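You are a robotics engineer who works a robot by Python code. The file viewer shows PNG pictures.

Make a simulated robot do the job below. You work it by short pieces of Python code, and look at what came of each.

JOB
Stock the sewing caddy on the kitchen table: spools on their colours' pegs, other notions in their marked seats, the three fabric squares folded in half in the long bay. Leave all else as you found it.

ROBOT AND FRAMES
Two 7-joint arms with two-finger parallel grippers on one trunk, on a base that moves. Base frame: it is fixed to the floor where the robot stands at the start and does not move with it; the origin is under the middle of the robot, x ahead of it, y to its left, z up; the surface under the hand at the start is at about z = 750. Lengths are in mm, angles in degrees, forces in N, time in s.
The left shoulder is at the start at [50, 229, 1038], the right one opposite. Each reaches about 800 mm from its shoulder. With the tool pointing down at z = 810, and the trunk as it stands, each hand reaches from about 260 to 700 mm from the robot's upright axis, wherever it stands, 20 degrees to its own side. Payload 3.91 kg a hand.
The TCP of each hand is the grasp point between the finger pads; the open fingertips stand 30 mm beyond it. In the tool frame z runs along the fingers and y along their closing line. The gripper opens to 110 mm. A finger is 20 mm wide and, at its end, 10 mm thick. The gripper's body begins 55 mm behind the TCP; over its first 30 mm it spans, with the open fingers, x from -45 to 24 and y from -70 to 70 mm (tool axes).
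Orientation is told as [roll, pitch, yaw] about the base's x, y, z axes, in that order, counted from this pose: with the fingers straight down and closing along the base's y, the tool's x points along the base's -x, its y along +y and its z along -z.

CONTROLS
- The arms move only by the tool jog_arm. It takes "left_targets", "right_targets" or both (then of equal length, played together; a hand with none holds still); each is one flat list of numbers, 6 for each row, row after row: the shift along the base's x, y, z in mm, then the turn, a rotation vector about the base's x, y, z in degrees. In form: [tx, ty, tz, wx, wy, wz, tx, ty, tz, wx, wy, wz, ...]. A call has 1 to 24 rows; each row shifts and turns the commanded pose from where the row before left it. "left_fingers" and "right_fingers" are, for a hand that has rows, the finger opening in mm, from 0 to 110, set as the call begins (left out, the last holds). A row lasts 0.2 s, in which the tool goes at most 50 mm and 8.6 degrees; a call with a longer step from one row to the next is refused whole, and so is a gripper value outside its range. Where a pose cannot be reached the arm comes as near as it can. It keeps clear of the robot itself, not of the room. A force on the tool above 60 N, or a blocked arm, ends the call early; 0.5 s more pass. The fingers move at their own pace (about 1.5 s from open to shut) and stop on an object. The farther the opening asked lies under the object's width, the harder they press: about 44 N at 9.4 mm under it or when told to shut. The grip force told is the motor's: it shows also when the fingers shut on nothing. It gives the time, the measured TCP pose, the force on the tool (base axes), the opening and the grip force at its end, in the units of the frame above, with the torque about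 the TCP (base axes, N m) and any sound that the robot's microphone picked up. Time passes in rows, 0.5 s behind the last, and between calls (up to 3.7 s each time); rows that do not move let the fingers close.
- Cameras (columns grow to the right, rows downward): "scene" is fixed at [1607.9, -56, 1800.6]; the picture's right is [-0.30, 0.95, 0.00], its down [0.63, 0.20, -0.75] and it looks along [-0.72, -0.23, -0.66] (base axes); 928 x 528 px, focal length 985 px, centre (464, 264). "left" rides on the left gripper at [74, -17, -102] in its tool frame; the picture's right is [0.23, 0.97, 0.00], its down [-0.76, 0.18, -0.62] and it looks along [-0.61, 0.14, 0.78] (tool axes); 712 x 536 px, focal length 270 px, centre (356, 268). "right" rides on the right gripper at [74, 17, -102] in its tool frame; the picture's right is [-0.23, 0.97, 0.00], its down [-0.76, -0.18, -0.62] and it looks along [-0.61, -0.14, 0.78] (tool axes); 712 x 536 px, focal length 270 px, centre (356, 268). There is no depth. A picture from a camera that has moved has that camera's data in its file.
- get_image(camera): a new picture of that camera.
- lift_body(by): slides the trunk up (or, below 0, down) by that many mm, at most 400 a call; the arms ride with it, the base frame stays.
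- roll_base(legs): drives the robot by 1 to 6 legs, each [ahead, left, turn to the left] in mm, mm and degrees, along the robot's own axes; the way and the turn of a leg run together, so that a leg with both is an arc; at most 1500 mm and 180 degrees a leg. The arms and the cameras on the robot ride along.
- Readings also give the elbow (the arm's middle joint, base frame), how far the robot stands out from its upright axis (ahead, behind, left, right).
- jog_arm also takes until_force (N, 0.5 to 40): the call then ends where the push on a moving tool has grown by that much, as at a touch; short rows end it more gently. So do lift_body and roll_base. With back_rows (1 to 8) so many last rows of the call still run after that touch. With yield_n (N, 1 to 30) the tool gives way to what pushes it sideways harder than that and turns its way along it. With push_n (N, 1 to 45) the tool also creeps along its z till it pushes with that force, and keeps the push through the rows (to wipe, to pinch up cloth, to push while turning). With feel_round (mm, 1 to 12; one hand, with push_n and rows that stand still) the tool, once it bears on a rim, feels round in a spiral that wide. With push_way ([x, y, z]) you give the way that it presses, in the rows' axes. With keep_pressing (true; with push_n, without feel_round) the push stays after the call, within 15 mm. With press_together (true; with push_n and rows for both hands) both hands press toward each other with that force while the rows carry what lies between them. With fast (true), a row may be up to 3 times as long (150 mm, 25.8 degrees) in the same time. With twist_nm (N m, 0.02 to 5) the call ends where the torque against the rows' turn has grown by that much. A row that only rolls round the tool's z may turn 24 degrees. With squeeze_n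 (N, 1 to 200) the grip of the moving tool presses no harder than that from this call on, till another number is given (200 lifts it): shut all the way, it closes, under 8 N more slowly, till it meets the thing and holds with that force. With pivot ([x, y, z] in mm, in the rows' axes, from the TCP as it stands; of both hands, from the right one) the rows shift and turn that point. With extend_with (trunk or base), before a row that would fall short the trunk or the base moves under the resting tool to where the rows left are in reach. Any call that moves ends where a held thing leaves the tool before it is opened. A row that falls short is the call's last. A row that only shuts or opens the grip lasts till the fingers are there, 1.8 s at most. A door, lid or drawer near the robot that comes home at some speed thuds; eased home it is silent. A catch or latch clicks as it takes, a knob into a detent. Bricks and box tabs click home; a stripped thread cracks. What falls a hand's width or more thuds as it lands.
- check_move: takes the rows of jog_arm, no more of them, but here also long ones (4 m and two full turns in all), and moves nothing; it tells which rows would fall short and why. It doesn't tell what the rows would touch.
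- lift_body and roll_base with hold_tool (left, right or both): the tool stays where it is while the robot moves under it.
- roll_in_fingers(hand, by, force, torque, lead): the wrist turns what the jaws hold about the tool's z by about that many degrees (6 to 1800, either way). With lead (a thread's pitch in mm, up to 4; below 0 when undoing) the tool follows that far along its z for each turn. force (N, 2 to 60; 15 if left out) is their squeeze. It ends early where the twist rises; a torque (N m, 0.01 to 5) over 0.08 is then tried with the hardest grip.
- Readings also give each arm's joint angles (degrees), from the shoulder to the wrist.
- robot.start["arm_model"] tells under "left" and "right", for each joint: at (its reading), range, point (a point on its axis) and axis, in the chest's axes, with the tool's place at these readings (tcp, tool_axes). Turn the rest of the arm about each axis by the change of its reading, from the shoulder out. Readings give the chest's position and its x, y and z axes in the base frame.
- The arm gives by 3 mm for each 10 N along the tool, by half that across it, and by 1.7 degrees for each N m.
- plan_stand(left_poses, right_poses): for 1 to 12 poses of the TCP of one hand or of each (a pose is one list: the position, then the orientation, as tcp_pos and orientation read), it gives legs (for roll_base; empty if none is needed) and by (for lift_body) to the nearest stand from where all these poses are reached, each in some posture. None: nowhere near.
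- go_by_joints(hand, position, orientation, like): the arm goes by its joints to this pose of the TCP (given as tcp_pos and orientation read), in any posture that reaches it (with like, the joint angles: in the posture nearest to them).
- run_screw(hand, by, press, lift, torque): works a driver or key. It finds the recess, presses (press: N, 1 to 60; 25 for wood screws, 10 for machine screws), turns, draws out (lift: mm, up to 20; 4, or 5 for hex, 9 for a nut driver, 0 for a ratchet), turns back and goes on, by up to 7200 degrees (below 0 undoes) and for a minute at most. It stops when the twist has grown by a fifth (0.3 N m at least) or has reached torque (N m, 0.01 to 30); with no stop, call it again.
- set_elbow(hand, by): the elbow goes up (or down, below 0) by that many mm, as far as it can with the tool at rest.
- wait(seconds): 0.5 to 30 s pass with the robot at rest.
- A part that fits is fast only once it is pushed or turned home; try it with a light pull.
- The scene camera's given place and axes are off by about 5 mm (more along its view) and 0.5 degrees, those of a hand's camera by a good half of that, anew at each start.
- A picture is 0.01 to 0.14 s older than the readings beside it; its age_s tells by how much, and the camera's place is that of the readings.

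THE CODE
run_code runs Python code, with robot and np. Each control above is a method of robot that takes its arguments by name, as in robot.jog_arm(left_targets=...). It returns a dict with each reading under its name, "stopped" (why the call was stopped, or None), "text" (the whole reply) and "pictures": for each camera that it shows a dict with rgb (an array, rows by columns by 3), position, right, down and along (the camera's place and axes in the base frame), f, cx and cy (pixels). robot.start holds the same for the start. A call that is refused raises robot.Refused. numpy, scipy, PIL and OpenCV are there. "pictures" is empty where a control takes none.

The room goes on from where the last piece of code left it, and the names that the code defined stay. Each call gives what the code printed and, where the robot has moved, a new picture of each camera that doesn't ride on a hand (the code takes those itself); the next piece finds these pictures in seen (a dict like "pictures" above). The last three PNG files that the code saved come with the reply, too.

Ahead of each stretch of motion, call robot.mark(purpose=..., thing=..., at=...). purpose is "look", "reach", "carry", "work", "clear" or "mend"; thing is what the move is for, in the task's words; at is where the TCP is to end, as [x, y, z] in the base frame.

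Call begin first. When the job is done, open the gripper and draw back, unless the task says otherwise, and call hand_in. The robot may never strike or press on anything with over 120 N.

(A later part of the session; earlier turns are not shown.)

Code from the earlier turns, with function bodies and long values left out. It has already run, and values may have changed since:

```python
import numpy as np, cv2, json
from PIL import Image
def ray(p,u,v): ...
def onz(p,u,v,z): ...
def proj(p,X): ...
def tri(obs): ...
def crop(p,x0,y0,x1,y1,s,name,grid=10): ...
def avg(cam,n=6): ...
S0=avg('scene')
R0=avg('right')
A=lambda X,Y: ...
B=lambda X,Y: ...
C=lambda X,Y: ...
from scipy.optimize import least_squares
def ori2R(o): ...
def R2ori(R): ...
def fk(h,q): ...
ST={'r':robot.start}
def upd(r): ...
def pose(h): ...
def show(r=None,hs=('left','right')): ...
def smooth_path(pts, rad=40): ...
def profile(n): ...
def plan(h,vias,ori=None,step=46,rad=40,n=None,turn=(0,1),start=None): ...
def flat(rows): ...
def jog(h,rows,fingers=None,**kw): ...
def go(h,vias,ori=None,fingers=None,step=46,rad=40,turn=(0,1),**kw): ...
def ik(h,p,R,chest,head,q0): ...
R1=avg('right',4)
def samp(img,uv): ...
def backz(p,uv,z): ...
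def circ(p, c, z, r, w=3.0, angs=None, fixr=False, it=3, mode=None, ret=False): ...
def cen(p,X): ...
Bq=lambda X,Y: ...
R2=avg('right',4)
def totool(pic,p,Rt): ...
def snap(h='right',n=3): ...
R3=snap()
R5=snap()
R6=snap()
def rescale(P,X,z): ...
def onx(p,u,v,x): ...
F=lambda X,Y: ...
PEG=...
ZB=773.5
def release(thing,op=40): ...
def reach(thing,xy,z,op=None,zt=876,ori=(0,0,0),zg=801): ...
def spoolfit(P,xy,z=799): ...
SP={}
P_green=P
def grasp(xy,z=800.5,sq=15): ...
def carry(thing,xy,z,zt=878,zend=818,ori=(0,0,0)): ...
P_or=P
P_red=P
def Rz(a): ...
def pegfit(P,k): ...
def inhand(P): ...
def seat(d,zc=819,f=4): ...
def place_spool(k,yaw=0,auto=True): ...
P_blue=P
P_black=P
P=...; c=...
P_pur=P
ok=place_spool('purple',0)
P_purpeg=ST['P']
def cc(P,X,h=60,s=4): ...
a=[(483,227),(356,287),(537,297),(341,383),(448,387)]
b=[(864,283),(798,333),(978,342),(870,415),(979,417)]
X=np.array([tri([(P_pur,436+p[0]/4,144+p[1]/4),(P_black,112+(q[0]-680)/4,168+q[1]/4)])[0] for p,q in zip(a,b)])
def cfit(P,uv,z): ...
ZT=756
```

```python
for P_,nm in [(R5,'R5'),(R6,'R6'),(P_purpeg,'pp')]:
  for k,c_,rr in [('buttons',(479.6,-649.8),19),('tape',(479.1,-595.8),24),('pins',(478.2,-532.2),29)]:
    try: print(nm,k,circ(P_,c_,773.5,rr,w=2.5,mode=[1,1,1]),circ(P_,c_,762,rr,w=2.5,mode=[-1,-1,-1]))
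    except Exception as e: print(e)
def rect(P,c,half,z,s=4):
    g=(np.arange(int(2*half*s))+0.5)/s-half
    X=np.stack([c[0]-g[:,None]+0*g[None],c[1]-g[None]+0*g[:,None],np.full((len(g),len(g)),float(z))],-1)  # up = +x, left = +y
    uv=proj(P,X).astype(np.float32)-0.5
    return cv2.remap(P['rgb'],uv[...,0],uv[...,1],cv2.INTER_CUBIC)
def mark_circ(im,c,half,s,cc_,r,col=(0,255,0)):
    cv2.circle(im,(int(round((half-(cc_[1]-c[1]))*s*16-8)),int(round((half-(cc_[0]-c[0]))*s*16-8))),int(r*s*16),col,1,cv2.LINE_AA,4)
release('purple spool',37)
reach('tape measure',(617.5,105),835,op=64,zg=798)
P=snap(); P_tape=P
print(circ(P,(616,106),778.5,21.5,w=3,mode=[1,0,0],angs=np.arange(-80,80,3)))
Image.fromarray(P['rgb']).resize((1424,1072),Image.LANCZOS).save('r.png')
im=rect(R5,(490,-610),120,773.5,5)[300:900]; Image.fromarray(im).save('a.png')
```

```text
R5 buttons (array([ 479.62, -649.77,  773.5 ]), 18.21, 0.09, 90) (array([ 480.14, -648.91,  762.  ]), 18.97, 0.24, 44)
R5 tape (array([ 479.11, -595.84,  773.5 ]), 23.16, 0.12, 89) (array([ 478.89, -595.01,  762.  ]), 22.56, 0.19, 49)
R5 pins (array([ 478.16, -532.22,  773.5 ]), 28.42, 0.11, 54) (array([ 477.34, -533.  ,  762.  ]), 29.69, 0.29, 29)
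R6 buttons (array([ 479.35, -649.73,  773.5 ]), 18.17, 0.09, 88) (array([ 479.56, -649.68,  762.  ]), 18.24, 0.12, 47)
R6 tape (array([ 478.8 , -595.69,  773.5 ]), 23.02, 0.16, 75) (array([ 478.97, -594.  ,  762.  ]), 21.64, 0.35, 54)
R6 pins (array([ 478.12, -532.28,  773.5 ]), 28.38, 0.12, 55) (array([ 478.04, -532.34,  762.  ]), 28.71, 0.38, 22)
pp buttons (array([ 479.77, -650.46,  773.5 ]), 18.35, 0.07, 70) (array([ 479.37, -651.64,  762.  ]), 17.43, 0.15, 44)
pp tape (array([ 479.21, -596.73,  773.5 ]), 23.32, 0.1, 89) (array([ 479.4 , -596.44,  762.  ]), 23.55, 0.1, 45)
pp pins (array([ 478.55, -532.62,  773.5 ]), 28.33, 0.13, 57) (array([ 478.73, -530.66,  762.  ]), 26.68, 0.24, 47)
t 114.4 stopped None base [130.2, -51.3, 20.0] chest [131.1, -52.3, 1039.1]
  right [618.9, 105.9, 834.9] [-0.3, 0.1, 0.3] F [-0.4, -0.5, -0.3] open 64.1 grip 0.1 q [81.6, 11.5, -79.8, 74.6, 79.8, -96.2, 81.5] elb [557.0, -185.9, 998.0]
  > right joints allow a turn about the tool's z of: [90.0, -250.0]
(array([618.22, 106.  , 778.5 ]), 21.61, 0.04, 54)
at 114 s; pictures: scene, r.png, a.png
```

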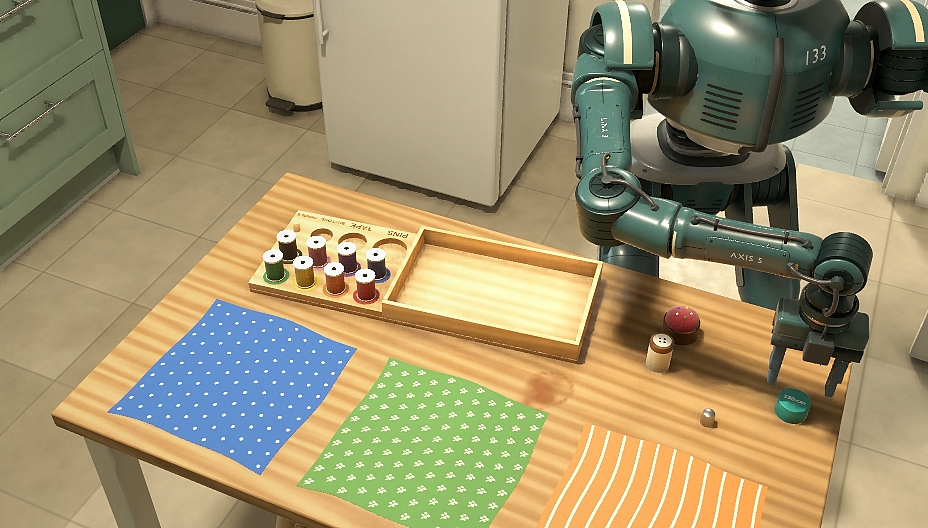

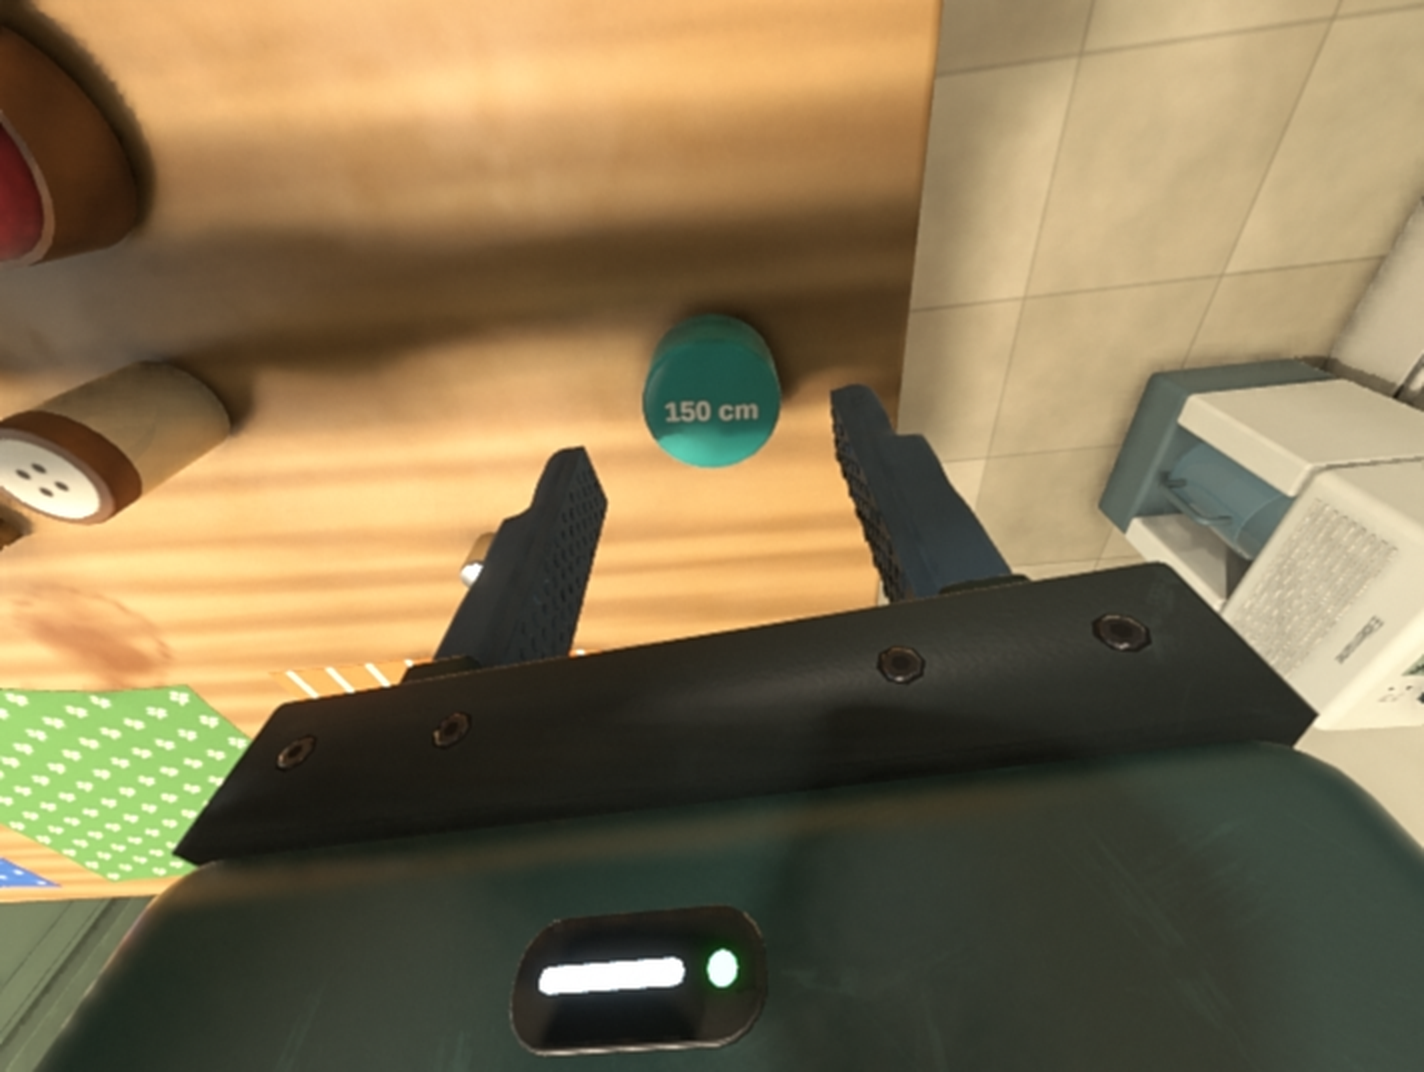

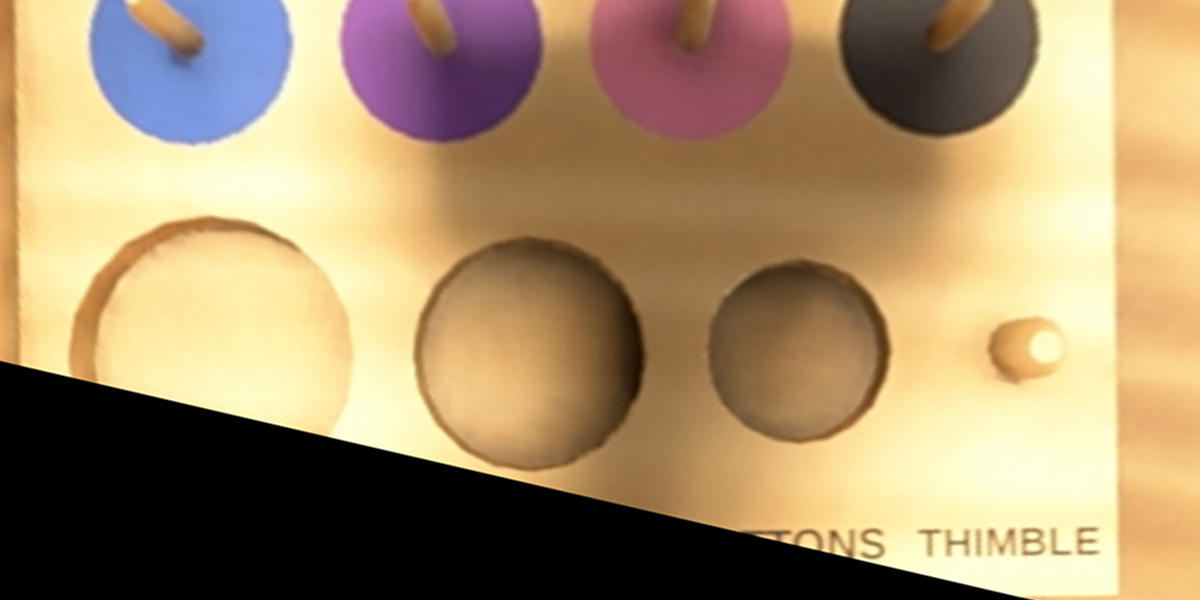

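```python
grasp((620.3,104.9),797.5,sq=20)
P=snap(); P_tape2=P
t=P['tcp']
f1=circ(P,t[:2]+[-2,1.1],778.5,21.6,w=3,mode=[1,0,0],angs=np.arange(-55,56,2)); f2=circ(P,t[:2]+[-2,1.1],756.5,22,w=3,angs=np.arange(125,236,2)); print(f1,f2)
carry('tape measure to the TAPE seat',np.array([479.2,-596.5])-(f1[0][:2]-t[:2]),850,zt=880,zend=807)
P=snap(); P_tape3=P
crop(P,220,80,540,300,5,'a.png',0); crop(P_tape2,280,150,440,290,6,'b.png',0)
```

```text
t 116.9 stopped None base [130.2, -51.3, 20.0] chest [131.0, -52.1, 1039.8]
  right [620.2, 104.1, 797.5] [0.0, 0.0, -0.1] F [-0.6, -0.4, -0.3] open 42.0 grip 17.2 q [78.9, 12.0, -82.8, 74.1, 78.2, -91.7, 81.4] elb [555.0, -189.0, 983.0]
  > right joints allow a turn about the tool's z of: [90.0, -250.0]
(array([618.82, 104.66, 778.5 ]), 21.45, 0.04, 56) (array([617.49, 105.05, 756.5 ]), 21.7, 0.07, 56)
t 121.3 stopped None base [130.2, -51.3, 20.0] chest [131.0, -52.1, 1040.3]
  right [480.7, -596.4, 849.8] [0.0, 0.2, 0.3] F [-0.4, -0.5, -0.5] open 42.0 grip 17.2 q [80.3, 127.3, -87.2, 102.5, 94.7, -84.1, -5.2] elb [186.2, -551.2, 1069.8]
  > right joints allow a turn about the tool's z of: [180.0, -160.0]
at 121 s; pictures: scene, a.png, b.png
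```

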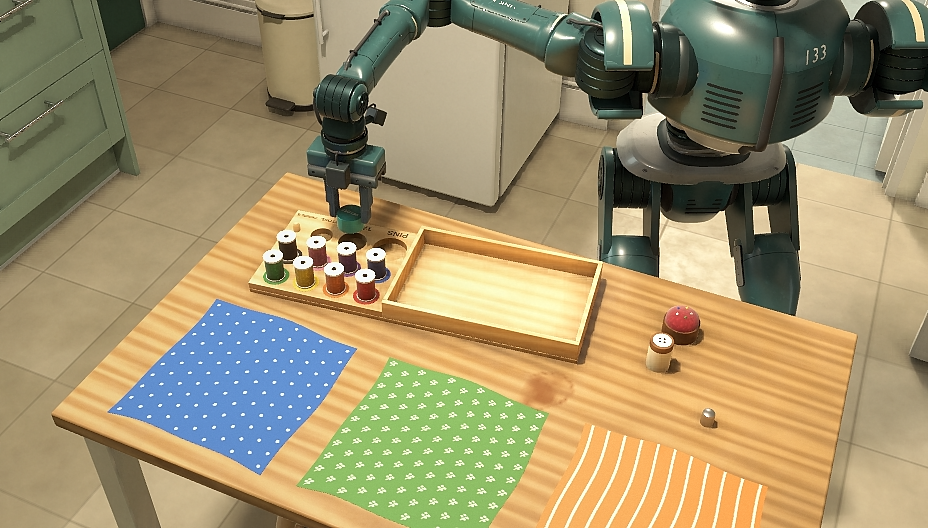

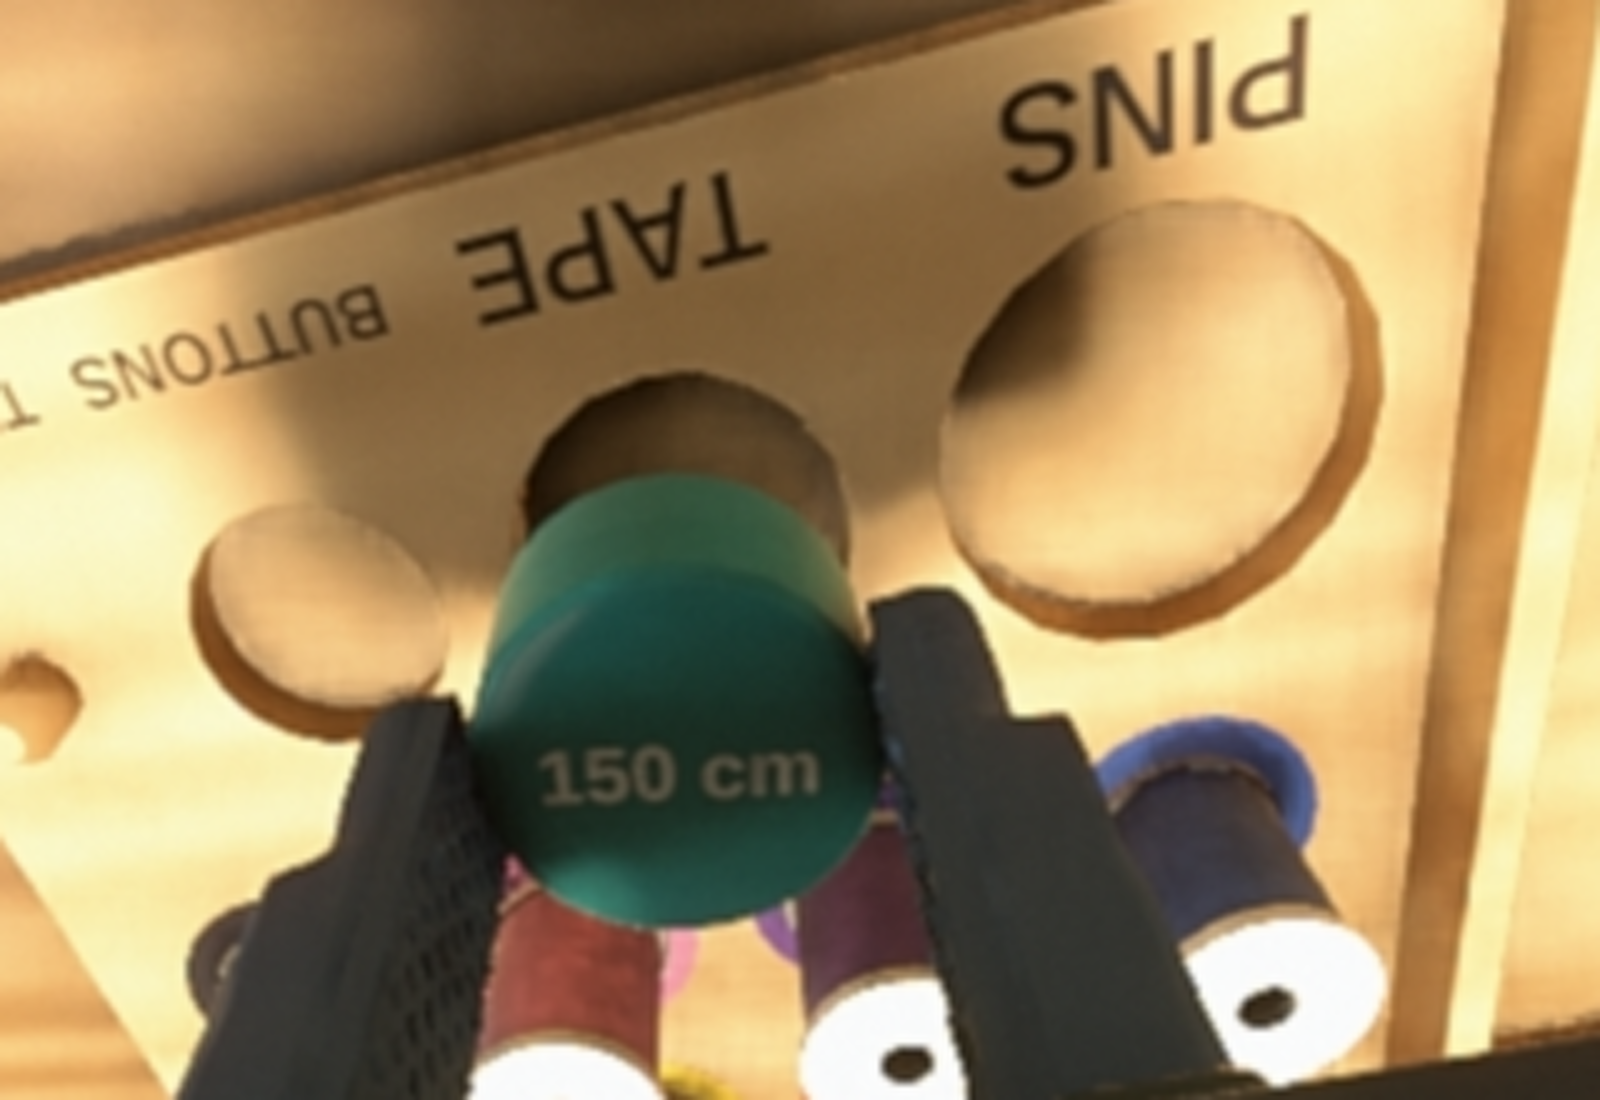

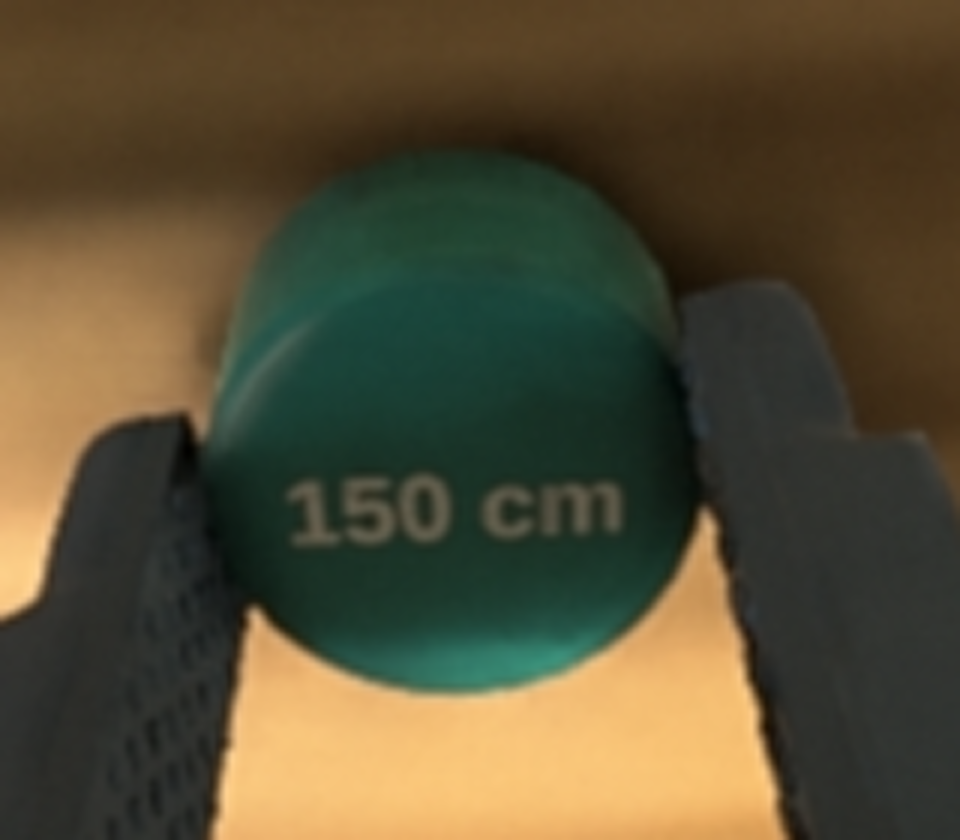

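```python
t=P['tcp']
s1=circ(P,(479.2,-596.5),ZB,23.2,w=3,mode=[1,1,1],angs=np.arange(100,261,2)); print('seat',s1)
print('pins',circ(P,(478.3,-532.4),ZB,28.4,w=2,mode=[1,1,1],angs=np.arange(-40,130,2)),'buttons',circ(P,(479.7,-650.2),ZB,18.2,w=2,mode=[1,1,1],angs=np.arange(-130,30,2)))
for dz in (41,42,43,44): print(dz,circ(P,t[:2]+[-2,1],t[2]-dz,22,w=3,angs=np.arange(115,246,2)))
b=circ(P,t[:2]+[-2,1],t[2]-42.5,22,w=3,angs=np.arange(115,246,2))[0]
s1=circ(P,(479.2,-596.5),ZB,23.2,w=3,mode=[1,1,1],angs=np.arange(100,261,2),fixr=True)[0]
d=s1[:2]-b[:2]; print(d)
assert np.linalg.norm(d)<3
go('right',[(t[0]+d[0],t[1]+d[1],822)],[0,0,0],step=14); show(hs=['right'])
P=snap(); t=P['tcp']
for dz in (41,42,43,44): print(dz,circ(P,t[:2]+[-2,1],t[2]-dz,22,w=1.5,mode=[0,-1,0],angs=np.arange(115,246,2)))
print('seat',circ(P,s1,ZB,23.2,w=1.5,mode=[1,0,0],angs=np.arange(115,246,2)))
print('pins',circ(P,(478.3,-532.4),ZB,28.4,w=2,mode=[1,1,1],angs=np.arange(-40,130,2)),'buttons',circ(P,(479.7,-650.2),ZB,18.2,w=2,mode=[1,1,1],angs=np.arange(-130,30,2)))
crop(P,280,140,440,290,7,'b.png',0)
```

```text
seat (array([ 478.67, -595.34,  773.5 ]), 22.87, 0.12, 72)
pins (array([ 478.52, -531.57,  773.5 ]), 28.37, 0.1, 85) buttons (array([ 479.39, -649.2 ,  773.5 ]), 18.12, 0.07, 63)
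41 (array([ 477.63, -595.95,  808.8 ]), 21.57, 0.07, 60)
42 (array([ 478.1 , -596.06,  807.8 ]), 21.71, 0.07, 60)
43 (array([ 478.58, -596.18,  806.8 ]), 21.85, 0.07, 59)
44 (array([ 479.1 , -596.29,  805.8 ]), 22.02, 0.07, 60)
[0.71 0.7 ]
t 122.2 stopped None base [130.2, -51.3, 20.0] chest [131.0, -52.1, 1040.3]
  right [481.1, -596.5, 822.6] [0.2, -0.2, -0.3] F [-0.3, -0.7, -0.6] open 42.0 grip 17.5 q [80.5, 126.7, -92.2, 102.3, 93.7, -79.0, -4.6] elb [188.1, -552.0, 1067.1]
  > right joints allow a turn about the tool's z of: [180.0, -160.0]
41 (array([ 478.38, -595.83,  781.6 ]), 21.85, 0.07, 66)
42 (array([ 478.87, -595.94,  780.6 ]), 22.0, 0.07, 66)
43 (array([ 479.36, -596.06,  779.6 ]), 22.16, 0.07, 66)
44 (array([ 479.86, -596.18,  778.6 ]), 22.31, 0.07, 66)
seat (array([ 479.15, -595.64,  773.5 ]), 23.5, 0.07, 66)
pins (array([ 478.38, -531.85,  773.5 ]), 28.28, 0.09, 84) buttons (array([ 478.91, -649.15,  773.5 ]), 18.34, 0.06, 67)
at 122 s; pictures: scene, b.png
```

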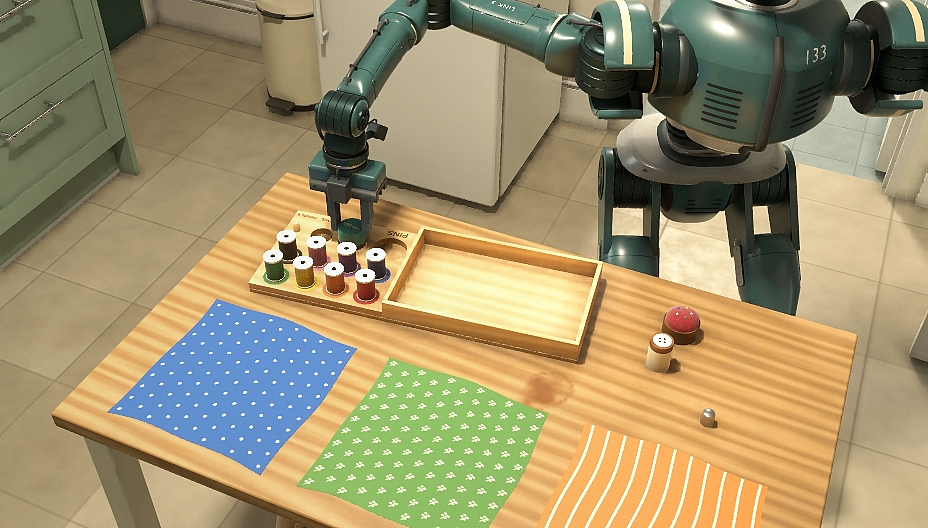

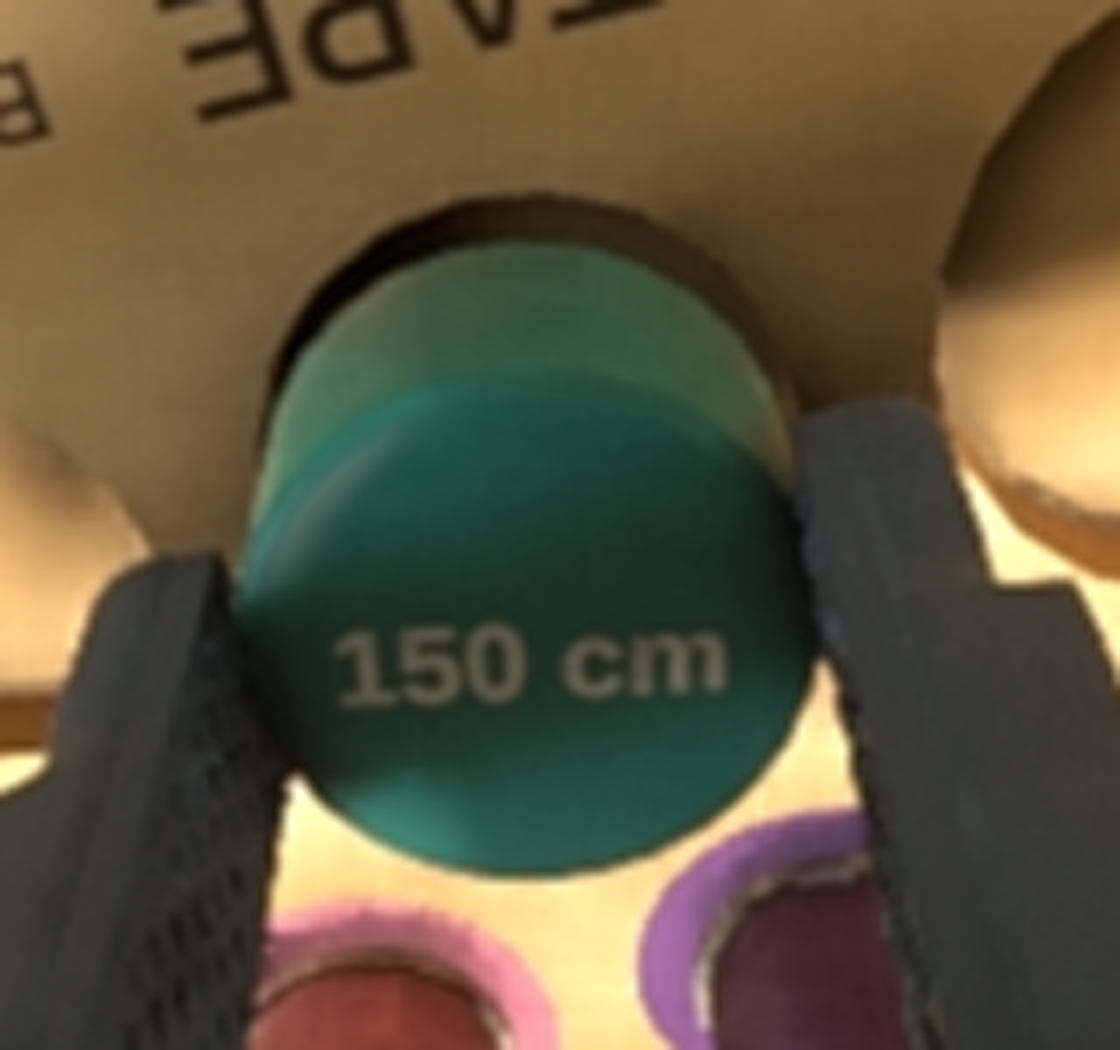

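```python
rows=np.array([[-0.2,0.3,-2,0,0,0]]+[[0,0,-3.6,0,0,0]]*5)
r=jog('right',rows,until_force=4); show(hs=['right'])
P=snap(); crop(P,280,140,440,290,5,'b.png',0)
```

```text
t 124.1 stopped stopped in row 6 (right hand): the force on the tool changed by as much as was asked; the commanded pose now lies on the row's line, as far along as the tool got base [130.2, -51.3, 20.0] chest [131.0, -52.1, 1040.3]
  right [481.1, -596.2, 804.2] [0.2, -0.2, -0.3] F [-0.6, -0.7, 0.2] open 42.0 grip 17.0 q [80.5, 126.0, -95.5, 102.0, 93.0, -75.8, -4.4] elb [192.0, -553.0, 1066.1]
  > right joints allow a turn about the tool's z of: [170.0, -160.0]
  > stopped in row 6 (right hand): the force on the tool changed by as much as was asked; the commanded pose now lies on the row's line, as far along as the tool got
at 124 s; pictures: scene, b.png
```

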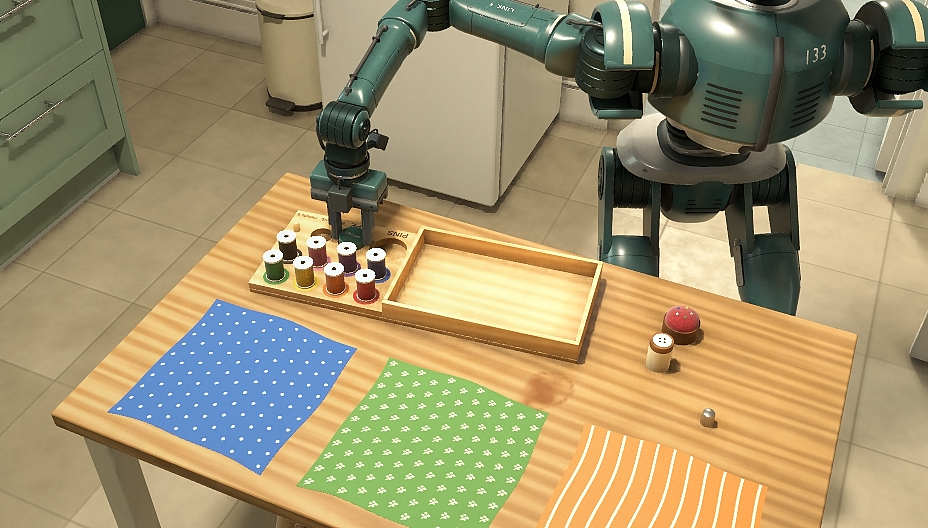

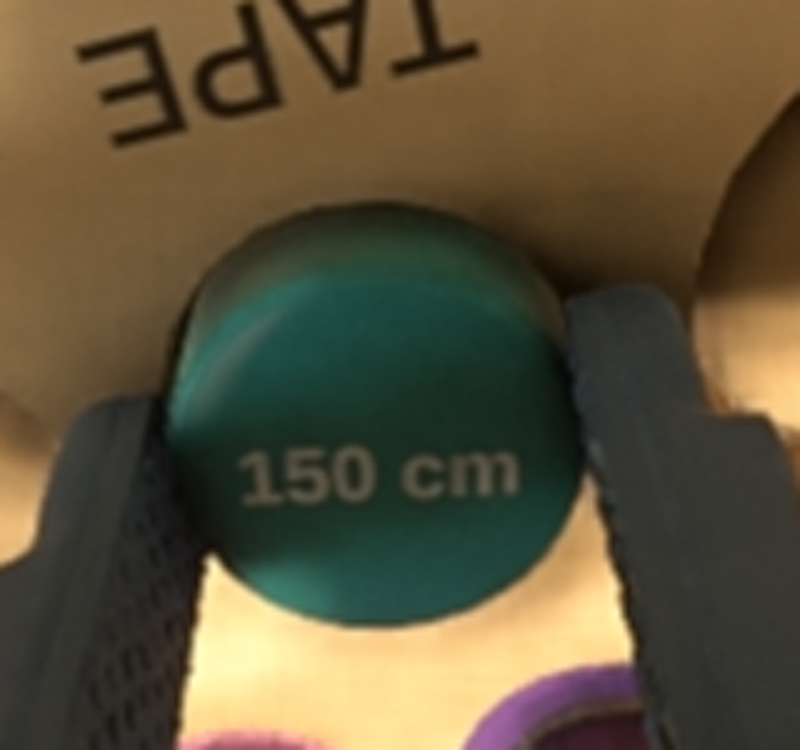

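```python
release('tape measure',52)
reach('thimble',(673.5,-3.2),822,op=38,zg=793)
P=snap(); P_th=P
crop(P,290,140,430,270,8,'b.png')
for z in (775,777,779): print(z,circ(P,(671.5,-2.3),z,7.8,w=3,angs=np.arange(-80,81,3)))
print(circ(P,(671.5,-2.3),757,8.5,w=3,angs=np.arange(100,261,3)))
```

```text
t 128.9 stopped None base [130.2, -51.3, 20.0] chest [131.0, -52.1, 1039.9]
  right [674.4, -2.7, 821.5] [-0.4, 0.0, 0.3] F [-0.6, -0.4, -0.1] open 37.7 grip 0.2 q [78.9, 28.6, -78.2, 81.7, 79.3, -95.3, 71.3] elb [560.9, -279.1, 990.1]
  > right joints allow a turn about the tool's z of: [100.0, -240.0]
775 (array([670.73,  -2.78, 775.  ]), 8.31, 0.07, 48)
777 (array([669.79,  -2.54, 777.  ]), 8.2, 0.07, 49)
779 (array([668.85,  -2.3 , 779.  ]), 8.09, 0.07, 49)
(array([669.73,  -2.93, 757.  ]), 8.91, 0.17, 31)
at 129 s; pictures: scene, b.png
```

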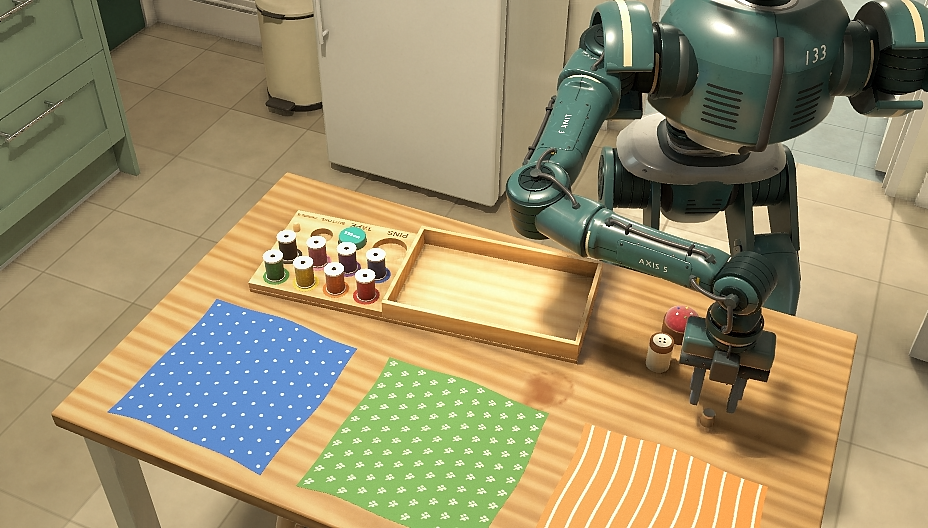

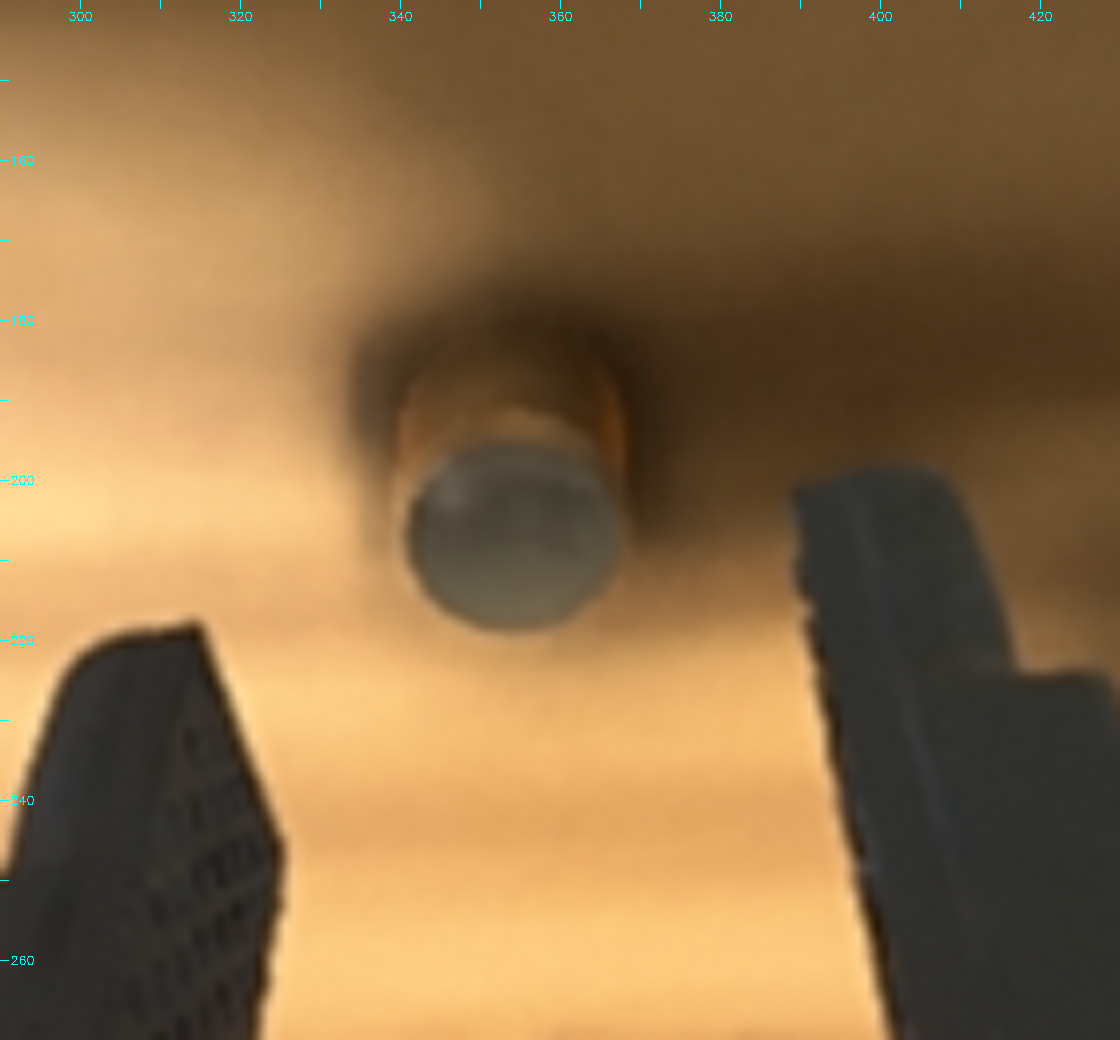

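```python
grasp((672.8,-3.9),793,sq=10)
P=snap(); P_th2=P; t=P['tcp']
for z in (775,777,779):
    f=circ(P,t[:2]+[-2.5,1.1],z,8.2,w=2.5,angs=np.arange(-60,61,3),fixr=True); print(z,f,tri([cen(P,f[0]),cen(P_th,[670.73,-2.78,775])]))
f=circ(P,t[:2]+[-2.5,1.1],776.5,8.2,w=2.5,angs=np.arange(-60,61,3),fixr=True)
carry('thimble to the THIMBLE post',np.array([480.2,-694.3])-(f[0][:2]-t[:2]),850,zt=876,zend=811)
P=snap(); P_th3=P
crop(P,290,130,430,270,8,'a.png'); crop(P_th2,290,150,430,270,6,'b.png')
```

```text
t 131.7 stopped None base [130.2, -51.3, 20.0] chest [131.0, -52.1, 1039.8]
  right [672.3, -4.4, 793.3] [0.4, 0.2, -0.2] F [-0.4, -0.7, -0.1] open 17.3 grip 12.1 q [75.8, 29.2, -78.7, 82.0, 77.4, -92.1, 71.5] elb [558.1, -283.0, 975.0]
  > right joints allow a turn about the tool's z of: [100.0, -240.0]
775 (array([670.9 ,  -3.41, 775.  ]), 8.2, 0.05, 34) (array([669.95,  -2.89, 776.63]), [np.float64(0.3022753910053163), np.float64(0.3022753910052623)])
777 (array([669.59,  -3.07, 777.  ]), 8.2, 0.06, 32) (array([670.48,  -2.99, 775.5 ]), [np.float64(0.2658310370038428), np.float64(0.2658310370038554)])
779 (array([668.27,  -2.77, 779.  ]), 8.2, 0.09, 31) (array([671.07,  -3.13, 774.25]), [np.float64(0.2565711276406009), np.float64(0.25657112764063295)])
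t 136.1 stopped None base [130.2, -51.3, 20.0] chest [130.8, -52.2, 1040.8]
  right [481.4, -695.8, 849.9] [-0.2, -0.1, 0.1] F [-0.5, -0.8, -0.4] open 17.3 grip 11.3 q [78.6, 121.6, -88.0, 78.2, 97.4, -83.5, -23.9] elb [216.0, -556.9, 1070.0]
  > right joints allow a turn about the tool's z of: [200.0, -140.0]
at 136 s; pictures: scene, a.png, b.png
```

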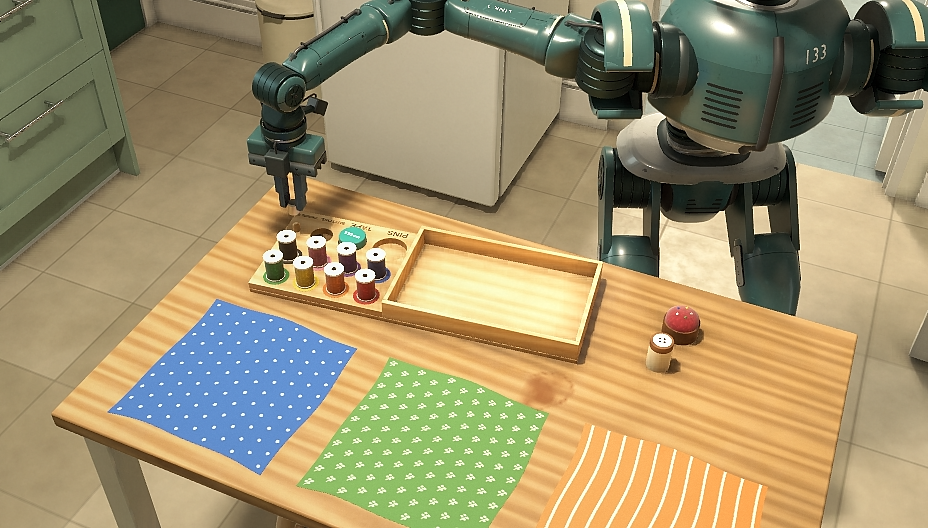

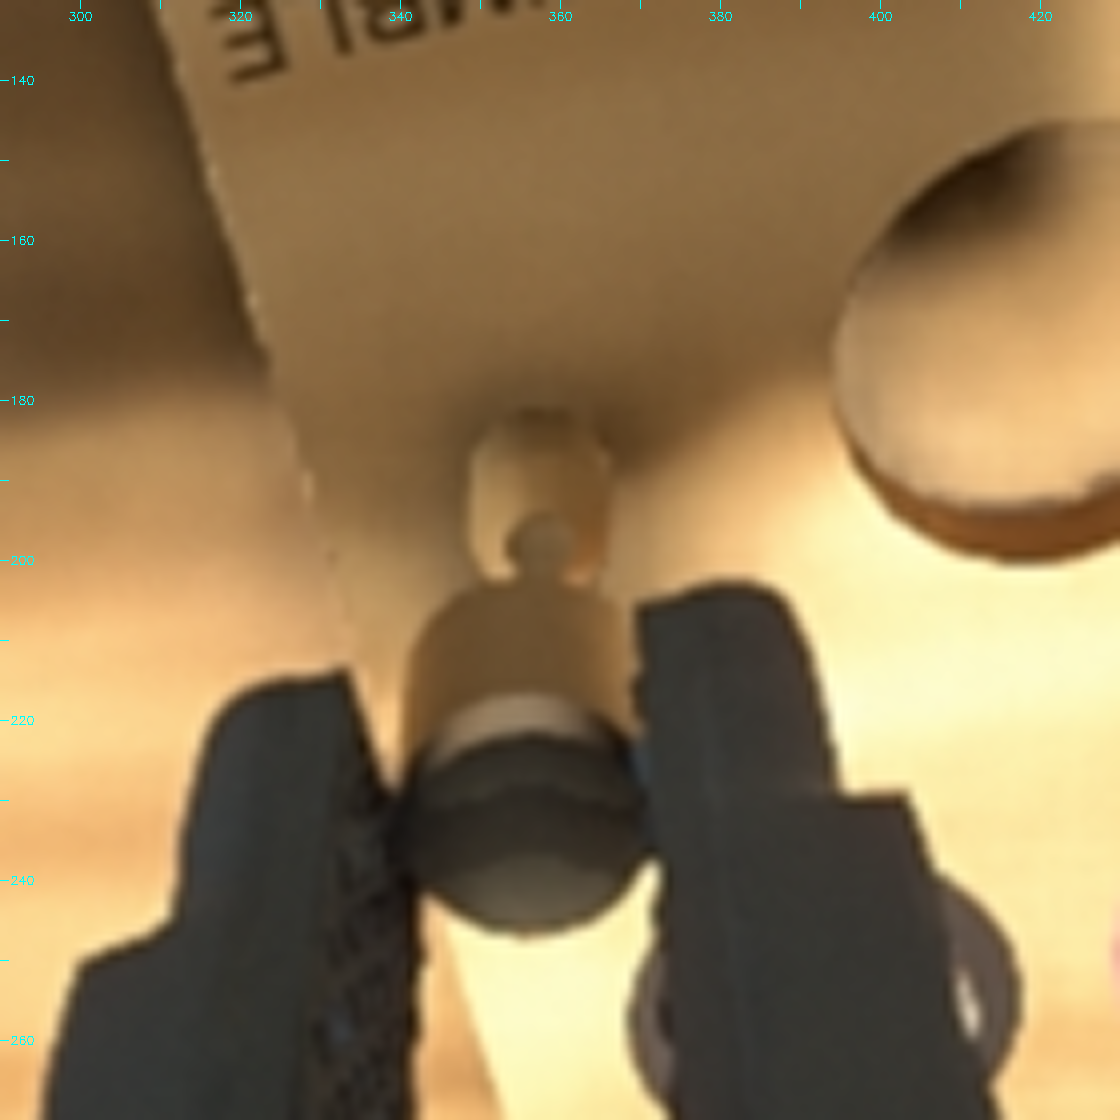

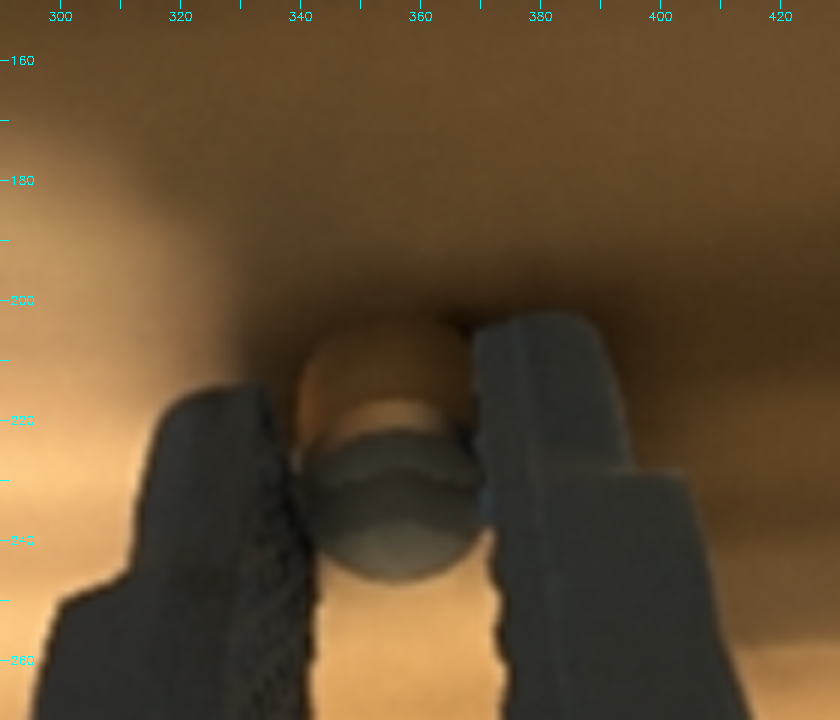

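```python
t=P['tcp']; G=lambda X,Y:(290+X/8,130+Y/8)
print('post top',tri([(P,*G(541,546)),(R5,220+101/5,60+198/5)]),onz(P,*G(541,546),788))
print('post base',cfit(P,[G(*x) for x in [(470,470),(490,427),(540,408),(585,422),(609,465)]],773.5))
print('buttons',circ(P,(479.7,-650.2),ZB,18.2,w=2,mode=[1,1,1]))
for dz in (36,37,38): print('th bottom',dz,cfit(P,[G(*x) for x in [(406,680),(425,620),(470,587),(520,577),(575,588),(620,625)]],t[2]-dz))
print('th top',circ(P,t[:2]+[-2,1.1],t[2]-17.3,8.2,w=2.5,angs=np.arange(-60,61,3),fixr=True))
```

```text
post top (array([ 480.  , -693.97,  788.03]), [np.float64(0.07284819651509065), np.float64(0.07284819651517463)]) [ 480.06 -694.03  788.  ]
post base (array([ 480.16, -694.11,    6.04]), np.float64(0.07))
buttons (array([ 479.62, -649.99,  773.5 ]), 18.42, 0.08, 80)
th bottom 36 (array([ 478.61, -695.2 ,    8.28]), np.float64(0.1))
th bottom 37 (array([ 479.12, -695.32,    8.34]), np.float64(0.1))
th bottom 38 (array([ 479.63, -695.44,    8.4 ]), np.float64(0.1))
th top (array([ 479.42, -694.87,  832.6 ]), 8.2, 0.07, 38)
at 136 s; pictures: none, as the robot has not moved
```

```python
rows=np.array([[0.8,1.1,-5,0,0,0]]+[[0,0,-5,0,0,0]]*7+[[0,0,-2,0,0,0]])
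r=jog('right',rows,until_force=3); show(hs=['right'])
P=snap(); crop(P,290,150,430,280,6,'b.png',0)
```

```text
t 138.5 stopped stopped in row 9 (right hand): the force on the tool changed by as much as was asked; the commanded pose now lies on the row's line, as far along as the tool got base [130.2, -51.3, 20.0] chest [130.8, -52.2, 1040.7]
  right [483.1, -694.2, 811.4] [-0.2, -0.1, 0.1] F [-0.7, -0.7, -0.4] open 16.8 grip 10.6 q [79.8, 120.4, -95.2, 78.0, 98.0, -77.3, -23.6] elb [222.3, -558.1, 1063.9]
  > right joints allow a turn about the tool's z of: [200.0, -140.0]
  > stopped in row 9 (right hand): the force on the tool changed by as much as was asked; the commanded pose now lies on the row's line, as far along as the tool got
at 139 s; pictures: scene, b.png
```

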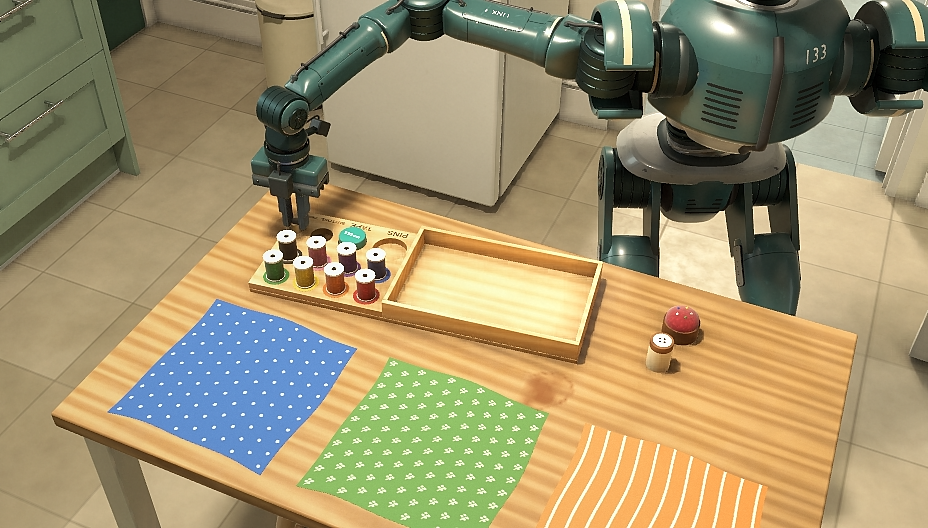

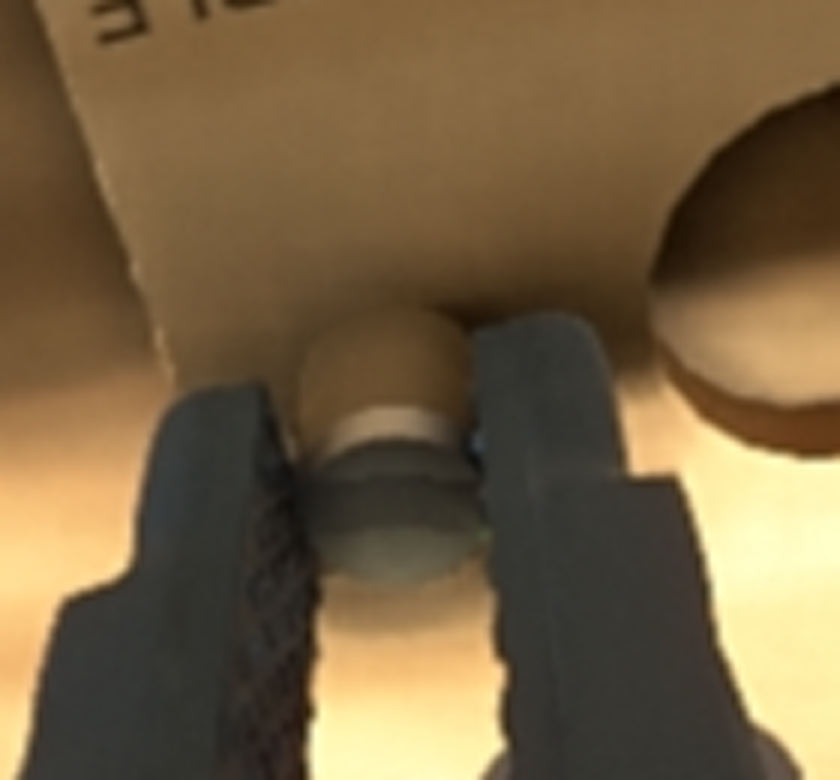

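```python
release('thimble',28)
reach('button jar',(583.3,-84.8),812,op=52,zg=812)
P=snap(); t=P['tcp']
f=circ(P,(581,-84),804.5,13.3,w=3,mode=[0,0,-1]); print(f)
assert np.linalg.norm(f[0][:2]-t[:2]-[-2.5,1])<3.5
grasp(t[:2],812,sq=15)
P=snap(); P_j2=P; t=P['tcp']
f=circ(P,(581,-84),804.5,13.3,w=3,mode=[0,0,-1]); print(f, circ(P_green,(581,-84),804.5,13.3,w=3,mode=[0,0,-1]), circ(R2,(581,-84),804.5,13.3,w=3,mode=[0,0,-1]))
carry('button jar to the BUTTONS seat',np.array([479.4,-649.6])-(f[0][:2]-t[:2]),842,zt=892,zend=818)
P=snap(); P_j3=P
crop(P,290,130,430,290,7,'a.png')
```

```text
t 143.4 stopped None base [130.2, -51.3, 20.0] chest [130.9, -52.0, 1039.6]
  right [582.4, -85.0, 812.2] [-0.1, 0.0, -0.1] F [-0.6, -0.5, -0.1] open 51.8 grip 0.0 q [71.6, 47.5, -74.9, 113.6, 79.2, -96.2, 84.0] elb [530.9, -380.0, 973.9]
  > right joints allow a turn about the tool's z of: [90.0, -250.0]
(array([582.41, -83.62, 804.5 ]), 13.24, 0.05, 90)
t 145.0 stopped None base [130.2, -51.3, 20.0] chest [130.9, -52.0, 1039.6]
  right [582.4, -85.1, 812.1] [0.0, 0.0, -0.1] F [-0.7, -0.5, 0.0] open 33.1 grip 11.6 q [71.6, 47.6, -74.9, 113.6, 79.2, -96.2, 84.0] elb [530.9, -380.0, 973.9]
  > right joints allow a turn about the tool's z of: [90.0, -250.0]
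(array([582.53, -84.22, 804.5 ]), 13.22, 0.06, 90) (array([581.42, -83.25, 804.5 ]), 13.23, 0.05, 90) (array([581.1 , -83.02, 804.5 ]), 13.29, 0.04, 90)
t 149.0 stopped None base [130.2, -51.3, 20.0] chest [130.9, -52.1, 1040.1]
  right [480.1, -651.9, 841.7] [0.1, 0.1, 0.1] F [-0.5, -0.7, -0.6] open 33.1 grip 12.6 q [80.7, 124.8, -89.4, 89.8, 95.4, -83.1, -15.4] elb [198.1, -554.1, 1066.2]
  > right joints allow a turn about the tool's z of: [190.0, -150.0]
at 149 s; pictures: scene, a.png
```

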